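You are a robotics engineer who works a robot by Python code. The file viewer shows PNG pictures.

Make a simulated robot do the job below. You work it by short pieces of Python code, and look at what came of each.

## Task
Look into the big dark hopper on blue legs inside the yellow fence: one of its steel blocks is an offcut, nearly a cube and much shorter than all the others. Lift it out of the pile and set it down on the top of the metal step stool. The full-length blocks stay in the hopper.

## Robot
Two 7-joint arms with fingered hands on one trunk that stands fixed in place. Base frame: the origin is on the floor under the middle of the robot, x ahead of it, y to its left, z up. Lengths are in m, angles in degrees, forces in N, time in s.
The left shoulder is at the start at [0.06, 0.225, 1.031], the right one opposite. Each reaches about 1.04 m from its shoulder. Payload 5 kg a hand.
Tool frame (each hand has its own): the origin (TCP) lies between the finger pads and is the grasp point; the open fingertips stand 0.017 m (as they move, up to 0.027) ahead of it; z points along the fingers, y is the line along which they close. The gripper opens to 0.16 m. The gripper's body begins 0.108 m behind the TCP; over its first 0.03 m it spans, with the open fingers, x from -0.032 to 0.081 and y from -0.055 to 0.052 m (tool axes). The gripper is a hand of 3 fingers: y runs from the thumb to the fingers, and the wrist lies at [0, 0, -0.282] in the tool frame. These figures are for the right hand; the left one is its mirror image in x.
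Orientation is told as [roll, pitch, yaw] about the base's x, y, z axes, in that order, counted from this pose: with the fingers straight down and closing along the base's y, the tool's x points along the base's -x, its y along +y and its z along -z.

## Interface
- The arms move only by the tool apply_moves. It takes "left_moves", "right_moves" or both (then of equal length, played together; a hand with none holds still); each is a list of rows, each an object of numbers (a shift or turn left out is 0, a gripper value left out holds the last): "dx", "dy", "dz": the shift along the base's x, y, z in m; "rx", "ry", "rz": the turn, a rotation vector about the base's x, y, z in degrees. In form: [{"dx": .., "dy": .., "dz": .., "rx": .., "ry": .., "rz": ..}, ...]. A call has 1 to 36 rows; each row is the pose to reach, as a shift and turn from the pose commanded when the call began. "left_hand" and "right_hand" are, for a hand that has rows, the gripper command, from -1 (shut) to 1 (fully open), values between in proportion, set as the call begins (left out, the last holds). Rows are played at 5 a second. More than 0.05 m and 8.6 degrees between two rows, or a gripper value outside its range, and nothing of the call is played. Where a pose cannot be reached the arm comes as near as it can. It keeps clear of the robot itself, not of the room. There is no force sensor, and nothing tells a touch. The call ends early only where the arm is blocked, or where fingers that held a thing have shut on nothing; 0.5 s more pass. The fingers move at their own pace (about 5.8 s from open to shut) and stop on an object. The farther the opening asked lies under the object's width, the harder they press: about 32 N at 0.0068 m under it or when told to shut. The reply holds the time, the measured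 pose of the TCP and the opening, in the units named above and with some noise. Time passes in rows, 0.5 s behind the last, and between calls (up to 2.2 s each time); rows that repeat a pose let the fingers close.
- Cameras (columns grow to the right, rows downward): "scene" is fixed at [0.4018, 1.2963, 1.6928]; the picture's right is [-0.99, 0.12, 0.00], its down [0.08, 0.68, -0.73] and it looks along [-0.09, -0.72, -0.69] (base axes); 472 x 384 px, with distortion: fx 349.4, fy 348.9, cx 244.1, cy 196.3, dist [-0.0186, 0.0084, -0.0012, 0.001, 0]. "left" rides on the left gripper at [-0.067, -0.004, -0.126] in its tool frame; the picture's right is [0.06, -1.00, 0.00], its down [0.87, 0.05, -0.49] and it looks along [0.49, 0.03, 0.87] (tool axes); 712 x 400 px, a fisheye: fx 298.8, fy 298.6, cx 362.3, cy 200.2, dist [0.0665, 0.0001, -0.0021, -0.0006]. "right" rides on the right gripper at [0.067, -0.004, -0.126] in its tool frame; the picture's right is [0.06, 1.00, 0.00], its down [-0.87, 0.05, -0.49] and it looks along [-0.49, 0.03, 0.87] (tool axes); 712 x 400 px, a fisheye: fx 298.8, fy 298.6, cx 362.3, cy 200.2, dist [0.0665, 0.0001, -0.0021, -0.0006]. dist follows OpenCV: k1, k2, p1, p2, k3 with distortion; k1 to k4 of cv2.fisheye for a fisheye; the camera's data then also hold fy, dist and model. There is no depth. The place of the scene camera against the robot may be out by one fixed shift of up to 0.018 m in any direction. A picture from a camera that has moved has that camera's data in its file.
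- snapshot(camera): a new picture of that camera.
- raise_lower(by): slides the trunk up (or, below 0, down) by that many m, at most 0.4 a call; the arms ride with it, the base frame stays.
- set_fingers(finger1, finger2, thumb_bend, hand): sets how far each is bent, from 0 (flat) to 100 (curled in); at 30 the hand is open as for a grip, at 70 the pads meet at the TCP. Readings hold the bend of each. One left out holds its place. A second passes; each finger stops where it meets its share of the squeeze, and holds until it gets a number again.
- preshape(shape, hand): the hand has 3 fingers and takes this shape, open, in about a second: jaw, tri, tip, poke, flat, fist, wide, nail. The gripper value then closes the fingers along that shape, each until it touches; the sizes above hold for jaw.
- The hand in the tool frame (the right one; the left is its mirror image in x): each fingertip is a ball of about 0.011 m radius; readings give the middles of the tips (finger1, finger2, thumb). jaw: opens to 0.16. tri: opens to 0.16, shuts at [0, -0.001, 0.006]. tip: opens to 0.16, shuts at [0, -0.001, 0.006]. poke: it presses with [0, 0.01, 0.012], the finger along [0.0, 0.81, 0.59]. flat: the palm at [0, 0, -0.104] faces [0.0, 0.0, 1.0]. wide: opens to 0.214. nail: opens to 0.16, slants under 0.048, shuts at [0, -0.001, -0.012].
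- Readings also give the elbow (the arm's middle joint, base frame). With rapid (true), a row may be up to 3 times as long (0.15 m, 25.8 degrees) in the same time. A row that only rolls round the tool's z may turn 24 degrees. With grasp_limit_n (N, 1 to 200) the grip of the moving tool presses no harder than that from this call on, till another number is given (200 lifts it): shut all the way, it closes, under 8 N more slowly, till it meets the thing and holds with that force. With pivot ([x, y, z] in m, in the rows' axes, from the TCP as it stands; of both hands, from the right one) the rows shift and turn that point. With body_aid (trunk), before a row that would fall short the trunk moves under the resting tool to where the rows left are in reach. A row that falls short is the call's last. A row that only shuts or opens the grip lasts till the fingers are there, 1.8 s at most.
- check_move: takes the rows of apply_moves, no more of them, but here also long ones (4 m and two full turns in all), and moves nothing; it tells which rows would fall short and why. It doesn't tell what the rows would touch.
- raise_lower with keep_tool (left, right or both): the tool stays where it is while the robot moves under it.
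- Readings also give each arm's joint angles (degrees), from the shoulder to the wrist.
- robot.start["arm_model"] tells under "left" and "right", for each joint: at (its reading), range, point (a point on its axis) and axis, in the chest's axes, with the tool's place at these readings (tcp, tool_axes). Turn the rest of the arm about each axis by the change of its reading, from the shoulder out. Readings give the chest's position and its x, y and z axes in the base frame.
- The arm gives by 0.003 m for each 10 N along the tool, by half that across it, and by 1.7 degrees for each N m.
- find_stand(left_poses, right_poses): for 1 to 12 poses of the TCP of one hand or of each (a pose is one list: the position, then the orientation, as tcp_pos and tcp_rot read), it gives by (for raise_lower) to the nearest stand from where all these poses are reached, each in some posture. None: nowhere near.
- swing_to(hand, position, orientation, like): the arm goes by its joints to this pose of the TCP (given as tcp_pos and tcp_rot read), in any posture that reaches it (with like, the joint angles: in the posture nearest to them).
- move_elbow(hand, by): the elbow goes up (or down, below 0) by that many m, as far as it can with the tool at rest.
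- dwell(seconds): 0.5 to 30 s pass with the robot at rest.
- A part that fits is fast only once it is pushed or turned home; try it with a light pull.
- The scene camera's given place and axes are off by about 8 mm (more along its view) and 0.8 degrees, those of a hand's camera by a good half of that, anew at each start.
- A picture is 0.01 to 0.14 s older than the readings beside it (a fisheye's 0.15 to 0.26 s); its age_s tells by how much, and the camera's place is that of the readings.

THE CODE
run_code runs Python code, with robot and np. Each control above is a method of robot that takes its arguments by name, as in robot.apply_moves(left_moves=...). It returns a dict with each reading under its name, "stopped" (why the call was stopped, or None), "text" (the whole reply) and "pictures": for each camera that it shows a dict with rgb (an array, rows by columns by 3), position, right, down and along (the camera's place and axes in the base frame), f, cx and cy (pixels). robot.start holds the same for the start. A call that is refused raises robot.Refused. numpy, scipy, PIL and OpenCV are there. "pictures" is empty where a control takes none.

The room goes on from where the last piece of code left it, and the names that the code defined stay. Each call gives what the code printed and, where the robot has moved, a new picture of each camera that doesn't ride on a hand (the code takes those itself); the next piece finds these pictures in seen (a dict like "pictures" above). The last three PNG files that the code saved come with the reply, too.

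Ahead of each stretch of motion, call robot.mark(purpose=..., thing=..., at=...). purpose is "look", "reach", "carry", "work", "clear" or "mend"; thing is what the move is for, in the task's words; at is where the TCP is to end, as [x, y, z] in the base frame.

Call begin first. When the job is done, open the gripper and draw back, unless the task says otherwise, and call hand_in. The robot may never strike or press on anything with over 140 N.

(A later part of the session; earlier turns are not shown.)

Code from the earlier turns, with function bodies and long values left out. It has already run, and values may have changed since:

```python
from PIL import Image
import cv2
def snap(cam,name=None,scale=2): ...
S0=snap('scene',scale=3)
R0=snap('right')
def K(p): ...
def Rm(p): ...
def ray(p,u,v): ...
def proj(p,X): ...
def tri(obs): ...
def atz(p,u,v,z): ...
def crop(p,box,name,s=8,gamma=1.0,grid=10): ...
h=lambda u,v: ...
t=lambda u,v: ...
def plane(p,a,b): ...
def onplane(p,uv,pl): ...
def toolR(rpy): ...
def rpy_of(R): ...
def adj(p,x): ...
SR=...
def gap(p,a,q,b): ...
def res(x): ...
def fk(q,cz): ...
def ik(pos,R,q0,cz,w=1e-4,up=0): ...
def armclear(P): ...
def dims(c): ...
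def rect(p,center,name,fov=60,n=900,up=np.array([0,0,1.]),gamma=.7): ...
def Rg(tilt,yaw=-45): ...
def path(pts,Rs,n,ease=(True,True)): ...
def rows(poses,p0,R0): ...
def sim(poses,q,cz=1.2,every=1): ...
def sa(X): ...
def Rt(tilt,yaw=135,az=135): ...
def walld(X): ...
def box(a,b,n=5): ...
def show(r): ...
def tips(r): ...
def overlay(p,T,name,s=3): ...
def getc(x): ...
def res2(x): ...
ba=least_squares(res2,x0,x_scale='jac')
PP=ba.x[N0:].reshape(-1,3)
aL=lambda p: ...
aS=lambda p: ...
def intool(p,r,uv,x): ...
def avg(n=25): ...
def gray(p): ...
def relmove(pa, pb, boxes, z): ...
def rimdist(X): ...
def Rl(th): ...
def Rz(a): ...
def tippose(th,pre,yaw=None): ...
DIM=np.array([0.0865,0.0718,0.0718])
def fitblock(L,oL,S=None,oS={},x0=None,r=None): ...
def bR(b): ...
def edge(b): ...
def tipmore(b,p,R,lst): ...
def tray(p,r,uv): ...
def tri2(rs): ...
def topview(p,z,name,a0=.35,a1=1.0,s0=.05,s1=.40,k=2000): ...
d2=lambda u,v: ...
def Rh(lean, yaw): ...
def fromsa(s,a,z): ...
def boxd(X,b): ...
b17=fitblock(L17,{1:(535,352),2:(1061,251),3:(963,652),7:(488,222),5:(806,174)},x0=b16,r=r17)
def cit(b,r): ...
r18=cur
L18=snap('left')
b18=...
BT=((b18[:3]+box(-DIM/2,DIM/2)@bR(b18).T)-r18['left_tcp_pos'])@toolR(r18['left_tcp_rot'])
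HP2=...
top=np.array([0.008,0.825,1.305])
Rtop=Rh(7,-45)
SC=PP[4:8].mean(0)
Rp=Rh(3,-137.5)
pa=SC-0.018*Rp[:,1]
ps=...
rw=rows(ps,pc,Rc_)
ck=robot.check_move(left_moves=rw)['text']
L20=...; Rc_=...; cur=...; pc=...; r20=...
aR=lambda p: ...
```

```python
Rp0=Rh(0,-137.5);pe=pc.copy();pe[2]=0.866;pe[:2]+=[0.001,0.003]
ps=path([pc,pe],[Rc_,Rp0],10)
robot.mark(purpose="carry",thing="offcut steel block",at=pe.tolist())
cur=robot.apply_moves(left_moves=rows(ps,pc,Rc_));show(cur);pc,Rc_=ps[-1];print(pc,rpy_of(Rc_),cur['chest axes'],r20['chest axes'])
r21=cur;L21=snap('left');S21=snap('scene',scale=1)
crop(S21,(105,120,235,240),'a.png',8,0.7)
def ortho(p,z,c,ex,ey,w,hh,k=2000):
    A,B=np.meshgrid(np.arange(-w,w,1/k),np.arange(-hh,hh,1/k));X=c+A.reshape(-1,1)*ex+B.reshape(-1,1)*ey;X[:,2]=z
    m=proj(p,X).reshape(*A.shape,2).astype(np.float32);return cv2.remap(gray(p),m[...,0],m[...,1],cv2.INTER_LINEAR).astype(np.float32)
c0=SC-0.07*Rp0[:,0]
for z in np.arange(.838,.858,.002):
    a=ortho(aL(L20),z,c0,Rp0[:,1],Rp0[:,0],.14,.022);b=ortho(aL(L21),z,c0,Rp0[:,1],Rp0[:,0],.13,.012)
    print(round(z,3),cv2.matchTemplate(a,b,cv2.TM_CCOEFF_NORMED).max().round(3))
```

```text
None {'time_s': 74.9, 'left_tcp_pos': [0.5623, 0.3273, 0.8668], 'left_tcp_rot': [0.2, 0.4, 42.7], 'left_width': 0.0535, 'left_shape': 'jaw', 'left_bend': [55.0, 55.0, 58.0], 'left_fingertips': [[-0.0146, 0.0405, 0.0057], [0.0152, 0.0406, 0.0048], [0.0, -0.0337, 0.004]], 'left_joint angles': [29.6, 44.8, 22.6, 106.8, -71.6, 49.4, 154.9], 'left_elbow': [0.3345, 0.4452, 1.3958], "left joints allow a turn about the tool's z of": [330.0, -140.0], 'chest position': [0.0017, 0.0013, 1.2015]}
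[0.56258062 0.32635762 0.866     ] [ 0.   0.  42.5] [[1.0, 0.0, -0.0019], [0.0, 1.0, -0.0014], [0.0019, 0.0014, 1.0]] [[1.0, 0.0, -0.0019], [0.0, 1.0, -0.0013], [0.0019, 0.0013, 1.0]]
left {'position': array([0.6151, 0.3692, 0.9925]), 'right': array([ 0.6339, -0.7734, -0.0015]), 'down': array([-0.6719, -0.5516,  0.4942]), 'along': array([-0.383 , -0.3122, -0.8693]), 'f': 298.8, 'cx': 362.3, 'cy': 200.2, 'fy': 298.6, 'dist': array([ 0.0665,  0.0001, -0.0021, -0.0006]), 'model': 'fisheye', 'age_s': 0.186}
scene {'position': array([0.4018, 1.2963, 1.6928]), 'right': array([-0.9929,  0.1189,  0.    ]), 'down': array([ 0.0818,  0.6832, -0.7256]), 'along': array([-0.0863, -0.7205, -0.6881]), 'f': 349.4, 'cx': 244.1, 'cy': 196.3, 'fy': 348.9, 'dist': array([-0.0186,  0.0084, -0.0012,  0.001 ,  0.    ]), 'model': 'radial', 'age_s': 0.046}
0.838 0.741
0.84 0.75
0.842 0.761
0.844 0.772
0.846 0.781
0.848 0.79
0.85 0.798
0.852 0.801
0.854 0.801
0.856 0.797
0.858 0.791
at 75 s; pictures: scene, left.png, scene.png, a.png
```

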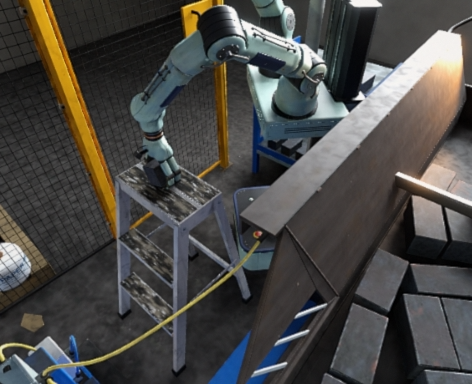

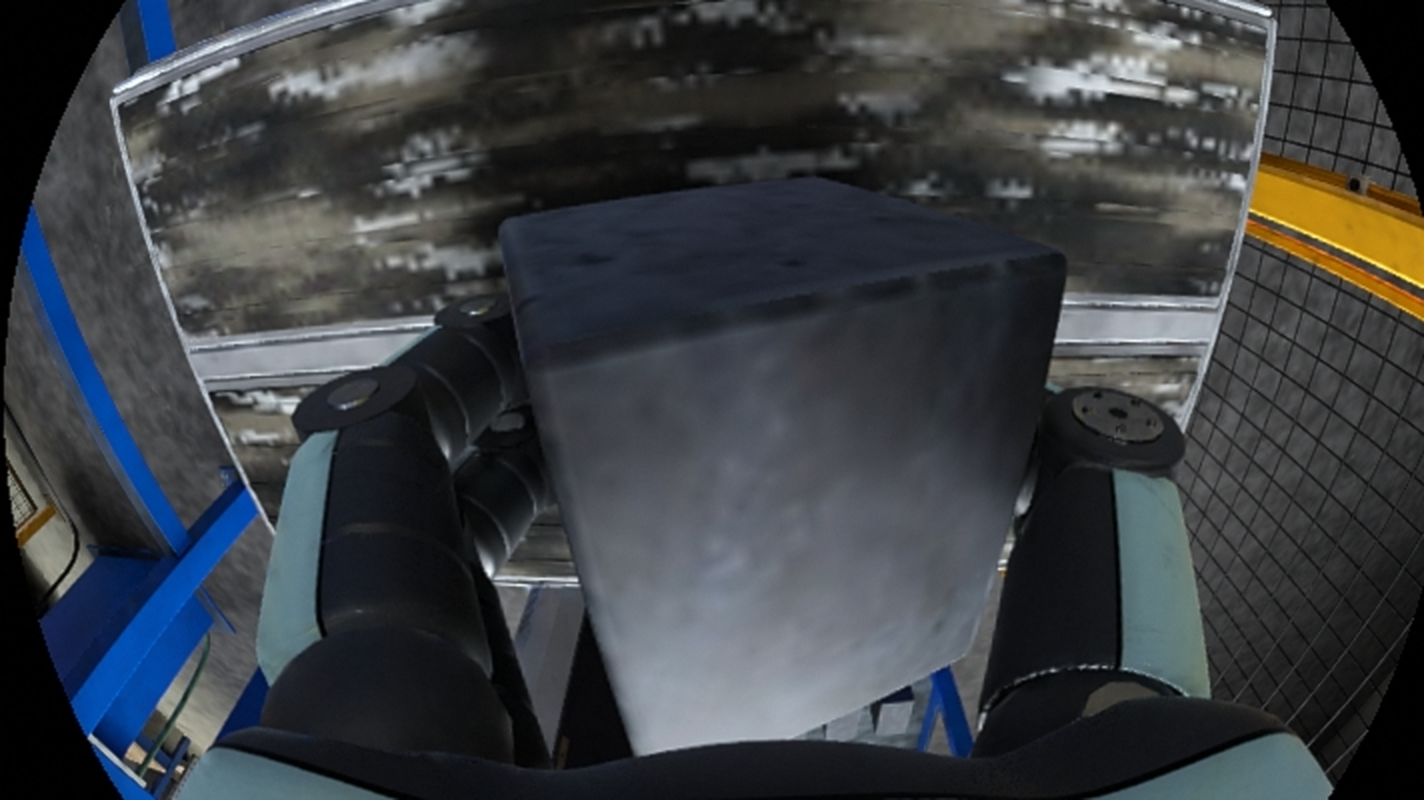

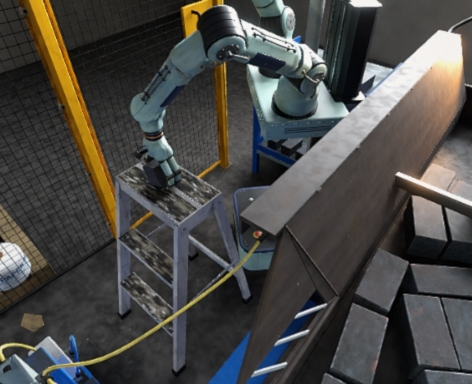

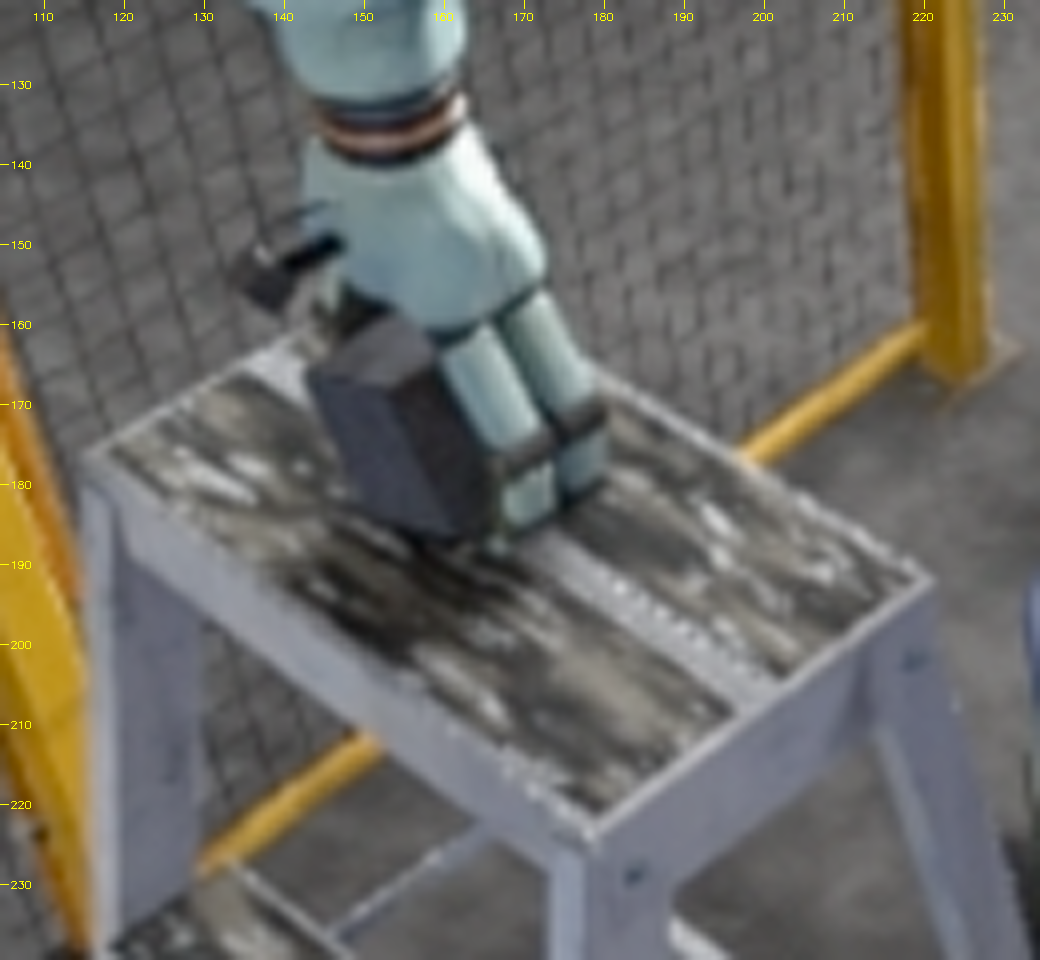

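```python
pe=pc+[0,0,-0.003]
robot.mark(purpose="carry",thing="offcut steel block",at=pe.tolist())
cur=robot.apply_moves(left_moves=[{'dz':-.0015},{'dz':-.003}]);show(cur);pc=pe;print(pc,cur['chest axes'])
cur=robot.set_fingers(hand='left',finger1=52.5,finger2=52.5);show(cur);print(cur['chest axes'])
r22=cur;L22=snap('left');S22=robot.snapshot(camera='scene')['pictures']['scene']
crop(S22,(105,120,235,240),'a.png',8,0.7)
```

```text
None {'time_s': 75.6, 'left_tcp_pos': [0.5625, 0.3271, 0.8663], 'left_tcp_rot': [0.1, 0.4, 42.7], 'left_width': 0.0535, 'left_shape': 'jaw', 'left_bend': [55.0, 55.0, 58.0], 'left_fingertips': [[-0.0146, 0.0405, 0.0057], [0.0152, 0.0406, 0.0048], [0.0, -0.0337, 0.004]], 'left_joint angles': [30.5, 45.2, 23.8, 106.7, -72.7, 50.0, 155.3], 'left_elbow': [0.3376, 0.4495, 1.3934], "left joints allow a turn about the tool's z of": [330.0, -140.0], 'chest position': [0.0013, 0.0011, 1.2017]}
[0.56258062 0.32635762 0.863     ] [[1.0, 0.0001, -0.0016], [-0.0001, 1.0, -0.0012], [0.0016, 0.0012, 1.0]]
None {'time_s': 76.9, 'left_tcp_pos': [0.5611, 0.329, 0.8786], 'left_tcp_rot': [-0.2, -0.2, 42.9], 'left_width': 0.0801, 'left_shape': 'fingers', 'left_bend': [46.0, 46.0, 58.0], 'left_fingertips': [[-0.0154, 0.0601, 0.0045], [0.0146, 0.0594, 0.0053], [0.0001, -0.0339, 0.005]], 'left_joint angles': [30.7, 43.8, 24.4, 107.1, -72.2, 50.7, 154.5], 'left_elbow': [0.3266, 0.447, 1.4016], 'chest position': [-0.0013, 0.0005, 1.2009]}
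[[1.0, 0.0005, 0.0001], [-0.0005, 1.0, -0.0006], [-0.0001, 0.0006, 1.0]]
left {'position': array([0.6137, 0.371 , 1.0054]), 'right': array([ 0.6334, -0.7739,  0.0027]), 'down': array([-0.6767, -0.552 ,  0.4871]), 'along': array([-0.3755, -0.3104, -0.8734]), 'f': 298.8, 'cx': 362.3, 'cy': 200.2, 'fy': 298.6, 'dist': array([ 0.0665,  0.0001, -0.0021, -0.0006]), 'model': 'fisheye', 'age_s': 0.182}
at 77 s; pictures: scene, left.png, a.png
```

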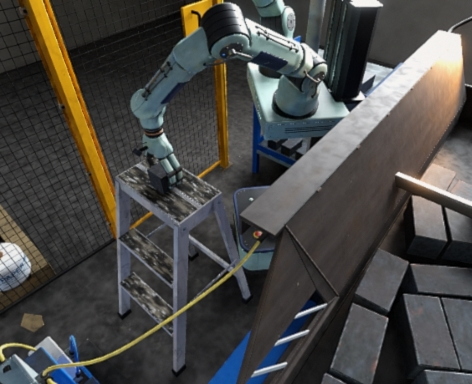

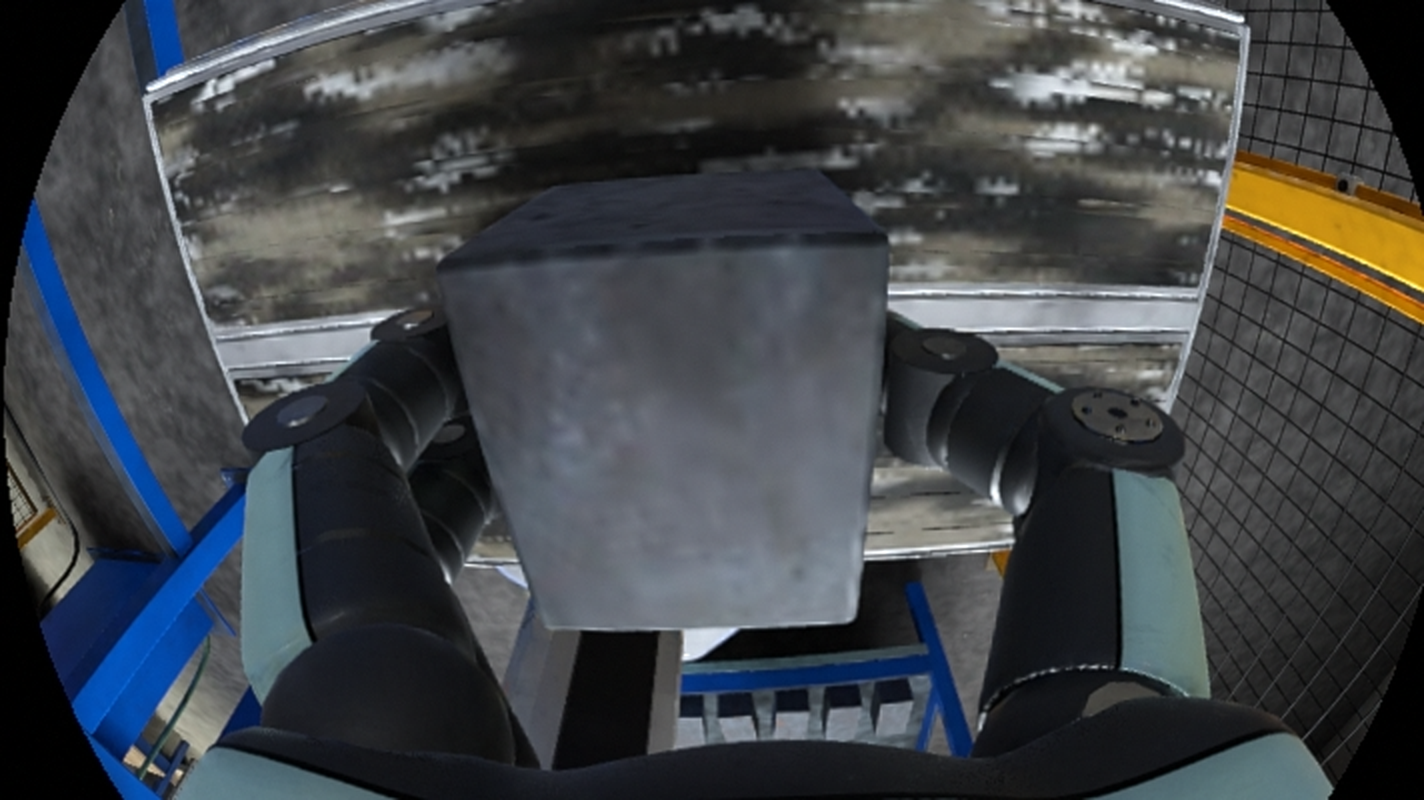

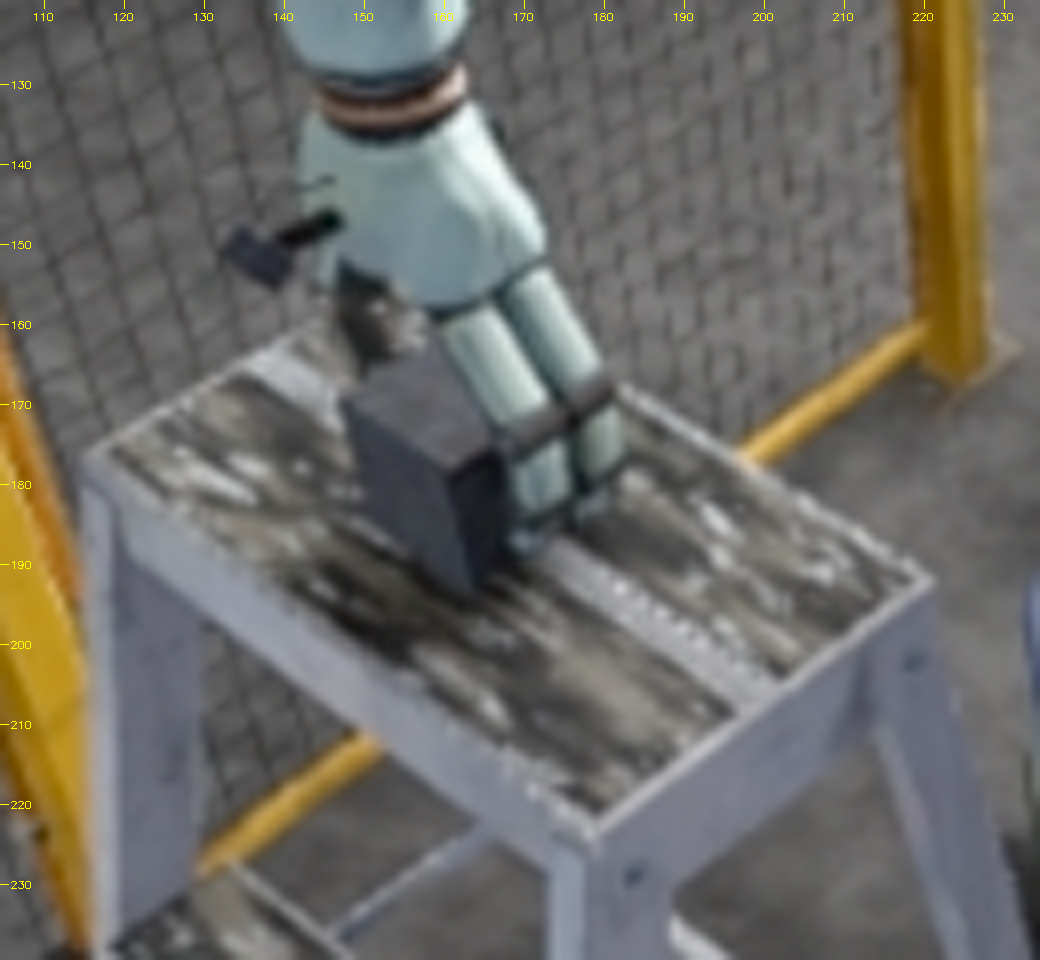

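```python
b22=fitblock(L22,{0:(546,632),1:(435,268),2:(891,236),3:(855,624),7:(554,184),5:(815,168)},x0=np.r_[SC+[0,0,.04],0,0,-137.5],r=r22)
pe=pc+[0,0,0.20]+0.01*Rp0[:,1]
robot.mark(purpose="clear",thing="offcut steel block",at=pe.tolist())
cur=robot.set_fingers(hand='left',finger1=30,finger2=30,thumb_bend=30);show(cur)
T=np.array(cur['left_fingertips'])
if T[0,1]>0.066 and T[2,1]<-0.040:
    ps=path([pc,pc+[0,0,.1]+0.001*Rp0[:,1],pe],[Rc_]*3,10)
    cur=robot.apply_moves(left_moves=rows(ps,pc,Rc_),left_hand=1);show(cur);pc,Rc_=ps[-1]
r23=cur;L23=snap('left');S23=snap('scene',scale=3)
Image.fromarray(np.clip(3*np.abs(gray(S23).astype(int)-gray(S0)),0,255).astype(np.uint8)).resize((944,768)).save('diff.png')
```

```text
pose [0.5545, 0.3381, 0.8879, -0.2747, 0.3931, -137.394] res 2.6 low z [0.8516 0.8522 0.8519 0.8525]
 tips in block [[-13.7, -49.0, -14.3], [16.3, -48.1, -15.0], [1.3, 45.1, -14.0]] com in tool [-1.4 11.1 -9.4]
None {'time_s': 78.3, 'left_tcp_pos': [0.5619, 0.3259, 0.8661], 'left_tcp_rot': [-0.2, 0.1, 42.8], 'left_width': 0.1447, 'left_shape': 'fingers', 'left_bend': [34.0, 35.0, 36.0], 'left_fingertips': [[-0.0148, 0.0827, 0.0083], [0.0155, 0.0805, 0.0087], [0.0005, -0.0764, 0.0075]], 'left_joint angles': [30.2, 45.1, 23.3, 106.8, -72.3, 49.3, 155.4], 'left_elbow': [0.3337, 0.4459, 1.3935], 'chest position': [-0.0004, 0.0002, 1.2012]}
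None {'time_s': 81.5, 'left_tcp_pos': [0.5542, 0.335, 1.0638], 'left_tcp_rot': [0.1, 0.0, 42.8], 'left_width': 0.1596, 'left_shape': 'jaw', 'left_bend': [30.0, 30.0, 29.0], 'left_fingertips': [[-0.0152, 0.0897, 0.0066], [0.015, 0.0902, 0.0072], [0.0006, -0.092, 0.005]], 'left_joint angles': [31.3, 26.1, 32.6, 104.2, -59.4, 70.4, 134.5], 'left_elbow': [0.2465, 0.4251, 1.4963], "left joints allow a turn about the tool's z of": [310.0, -40.0], 'chest position': [0.0005, -0.0, 1.2022]}
left {'position': array([0.6071, 0.3775, 1.189 ]), 'right': array([ 0.6332, -0.7739, -0.    ]), 'down': array([-0.6728, -0.5505,  0.4943]), 'along': array([-0.3825, -0.313 , -0.8693]), 'f': 298.8, 'cx': 362.3, 'cy': 200.2, 'fy': 298.6, 'dist': array([ 0.0665,  0.0001, -0.0021, -0.0006]), 'model': 'fisheye', 'age_s': 0.184}
scene {'position': array([0.4018, 1.2963, 1.6928]), 'right': array([-0.9929,  0.1189,  0.    ]), 'down': array([ 0.0818,  0.6832, -0.7256]), 'along': array([-0.0863, -0.7205, -0.6881]), 'f': 349.4, 'cx': 244.1, 'cy': 196.3, 'fy': 348.9, 'dist': array([-0.0186,  0.0084, -0.0012,  0.001 ,  0.    ]), 'model': 'radial', 'age_s': 0.044}
at 82 s; pictures: scene, left.png, scene.png, diff.png
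```

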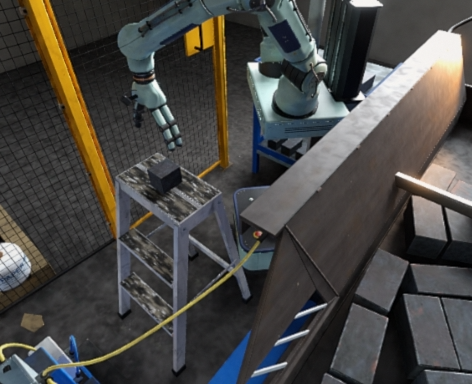

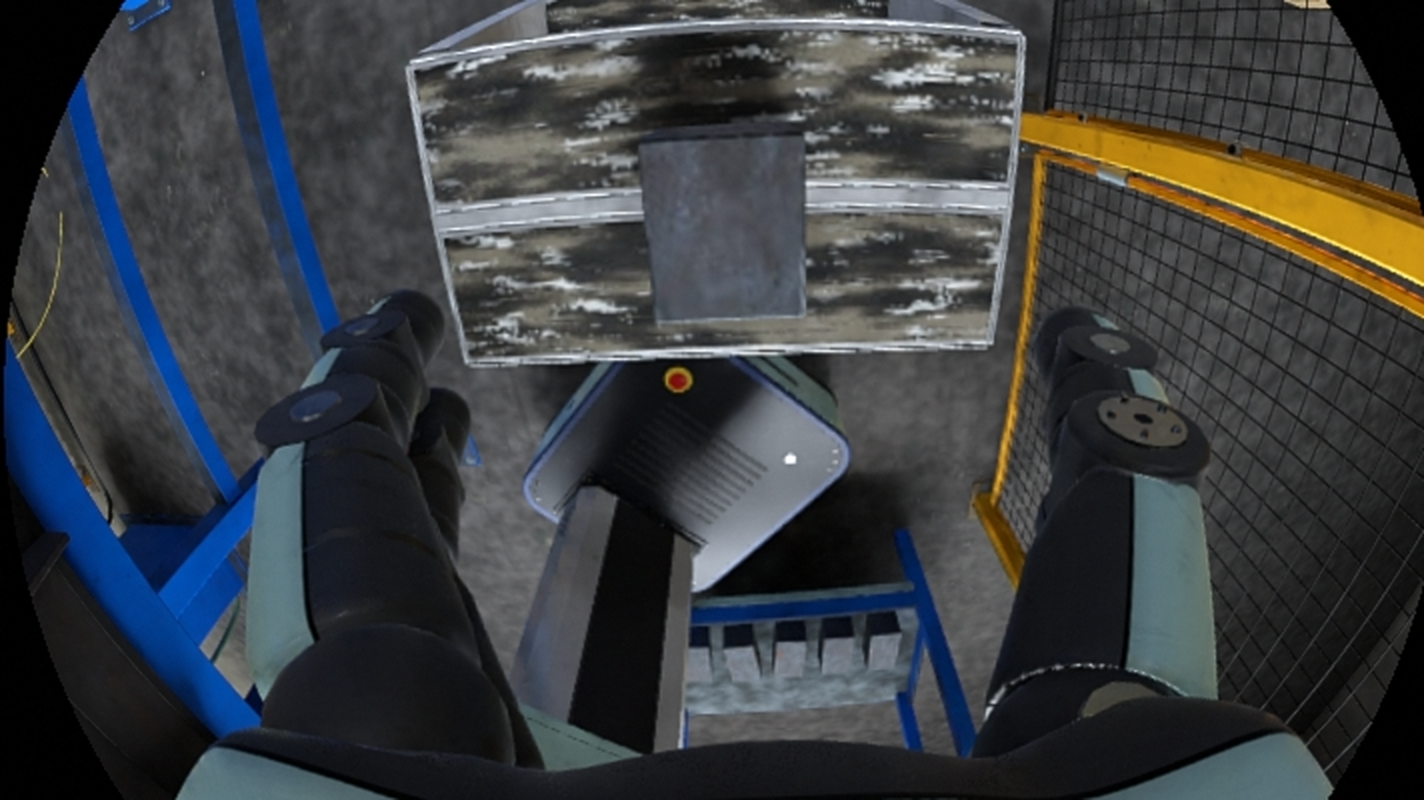

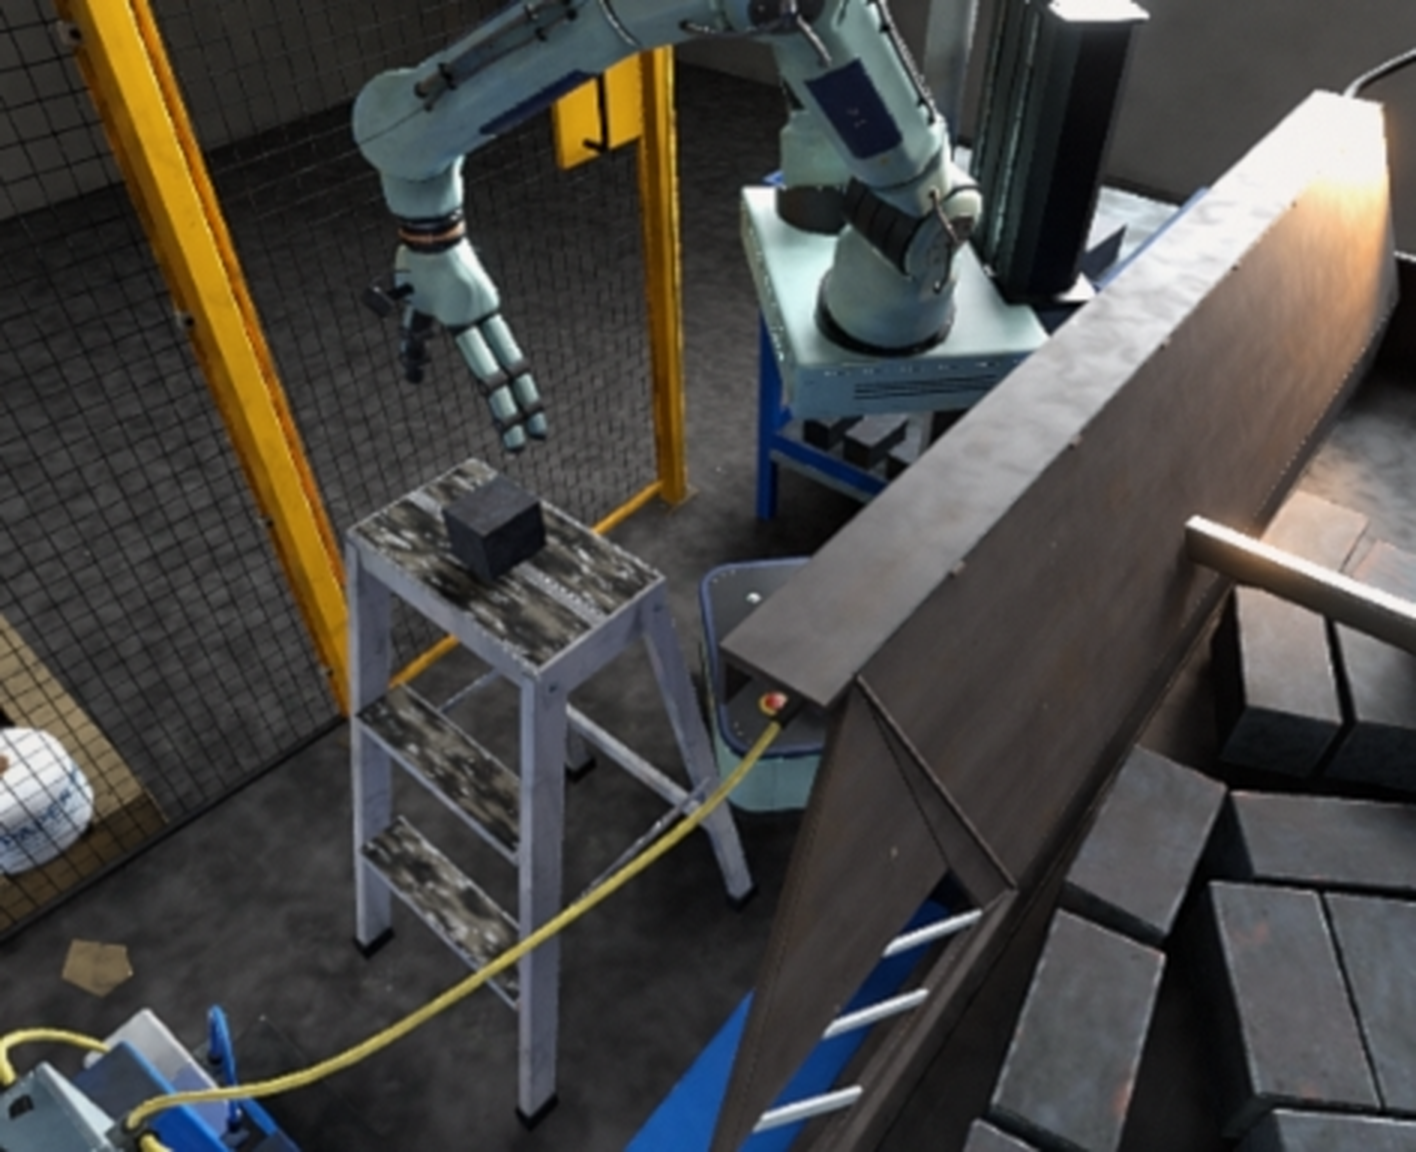

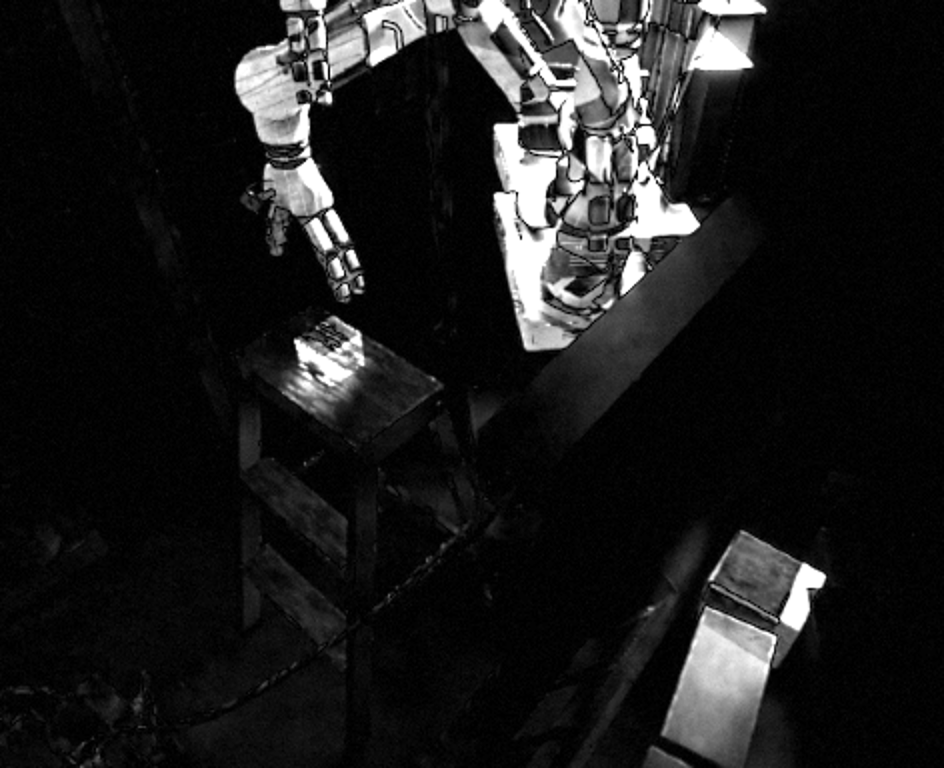

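Request:
hand_in()

```text
Handed in.
```

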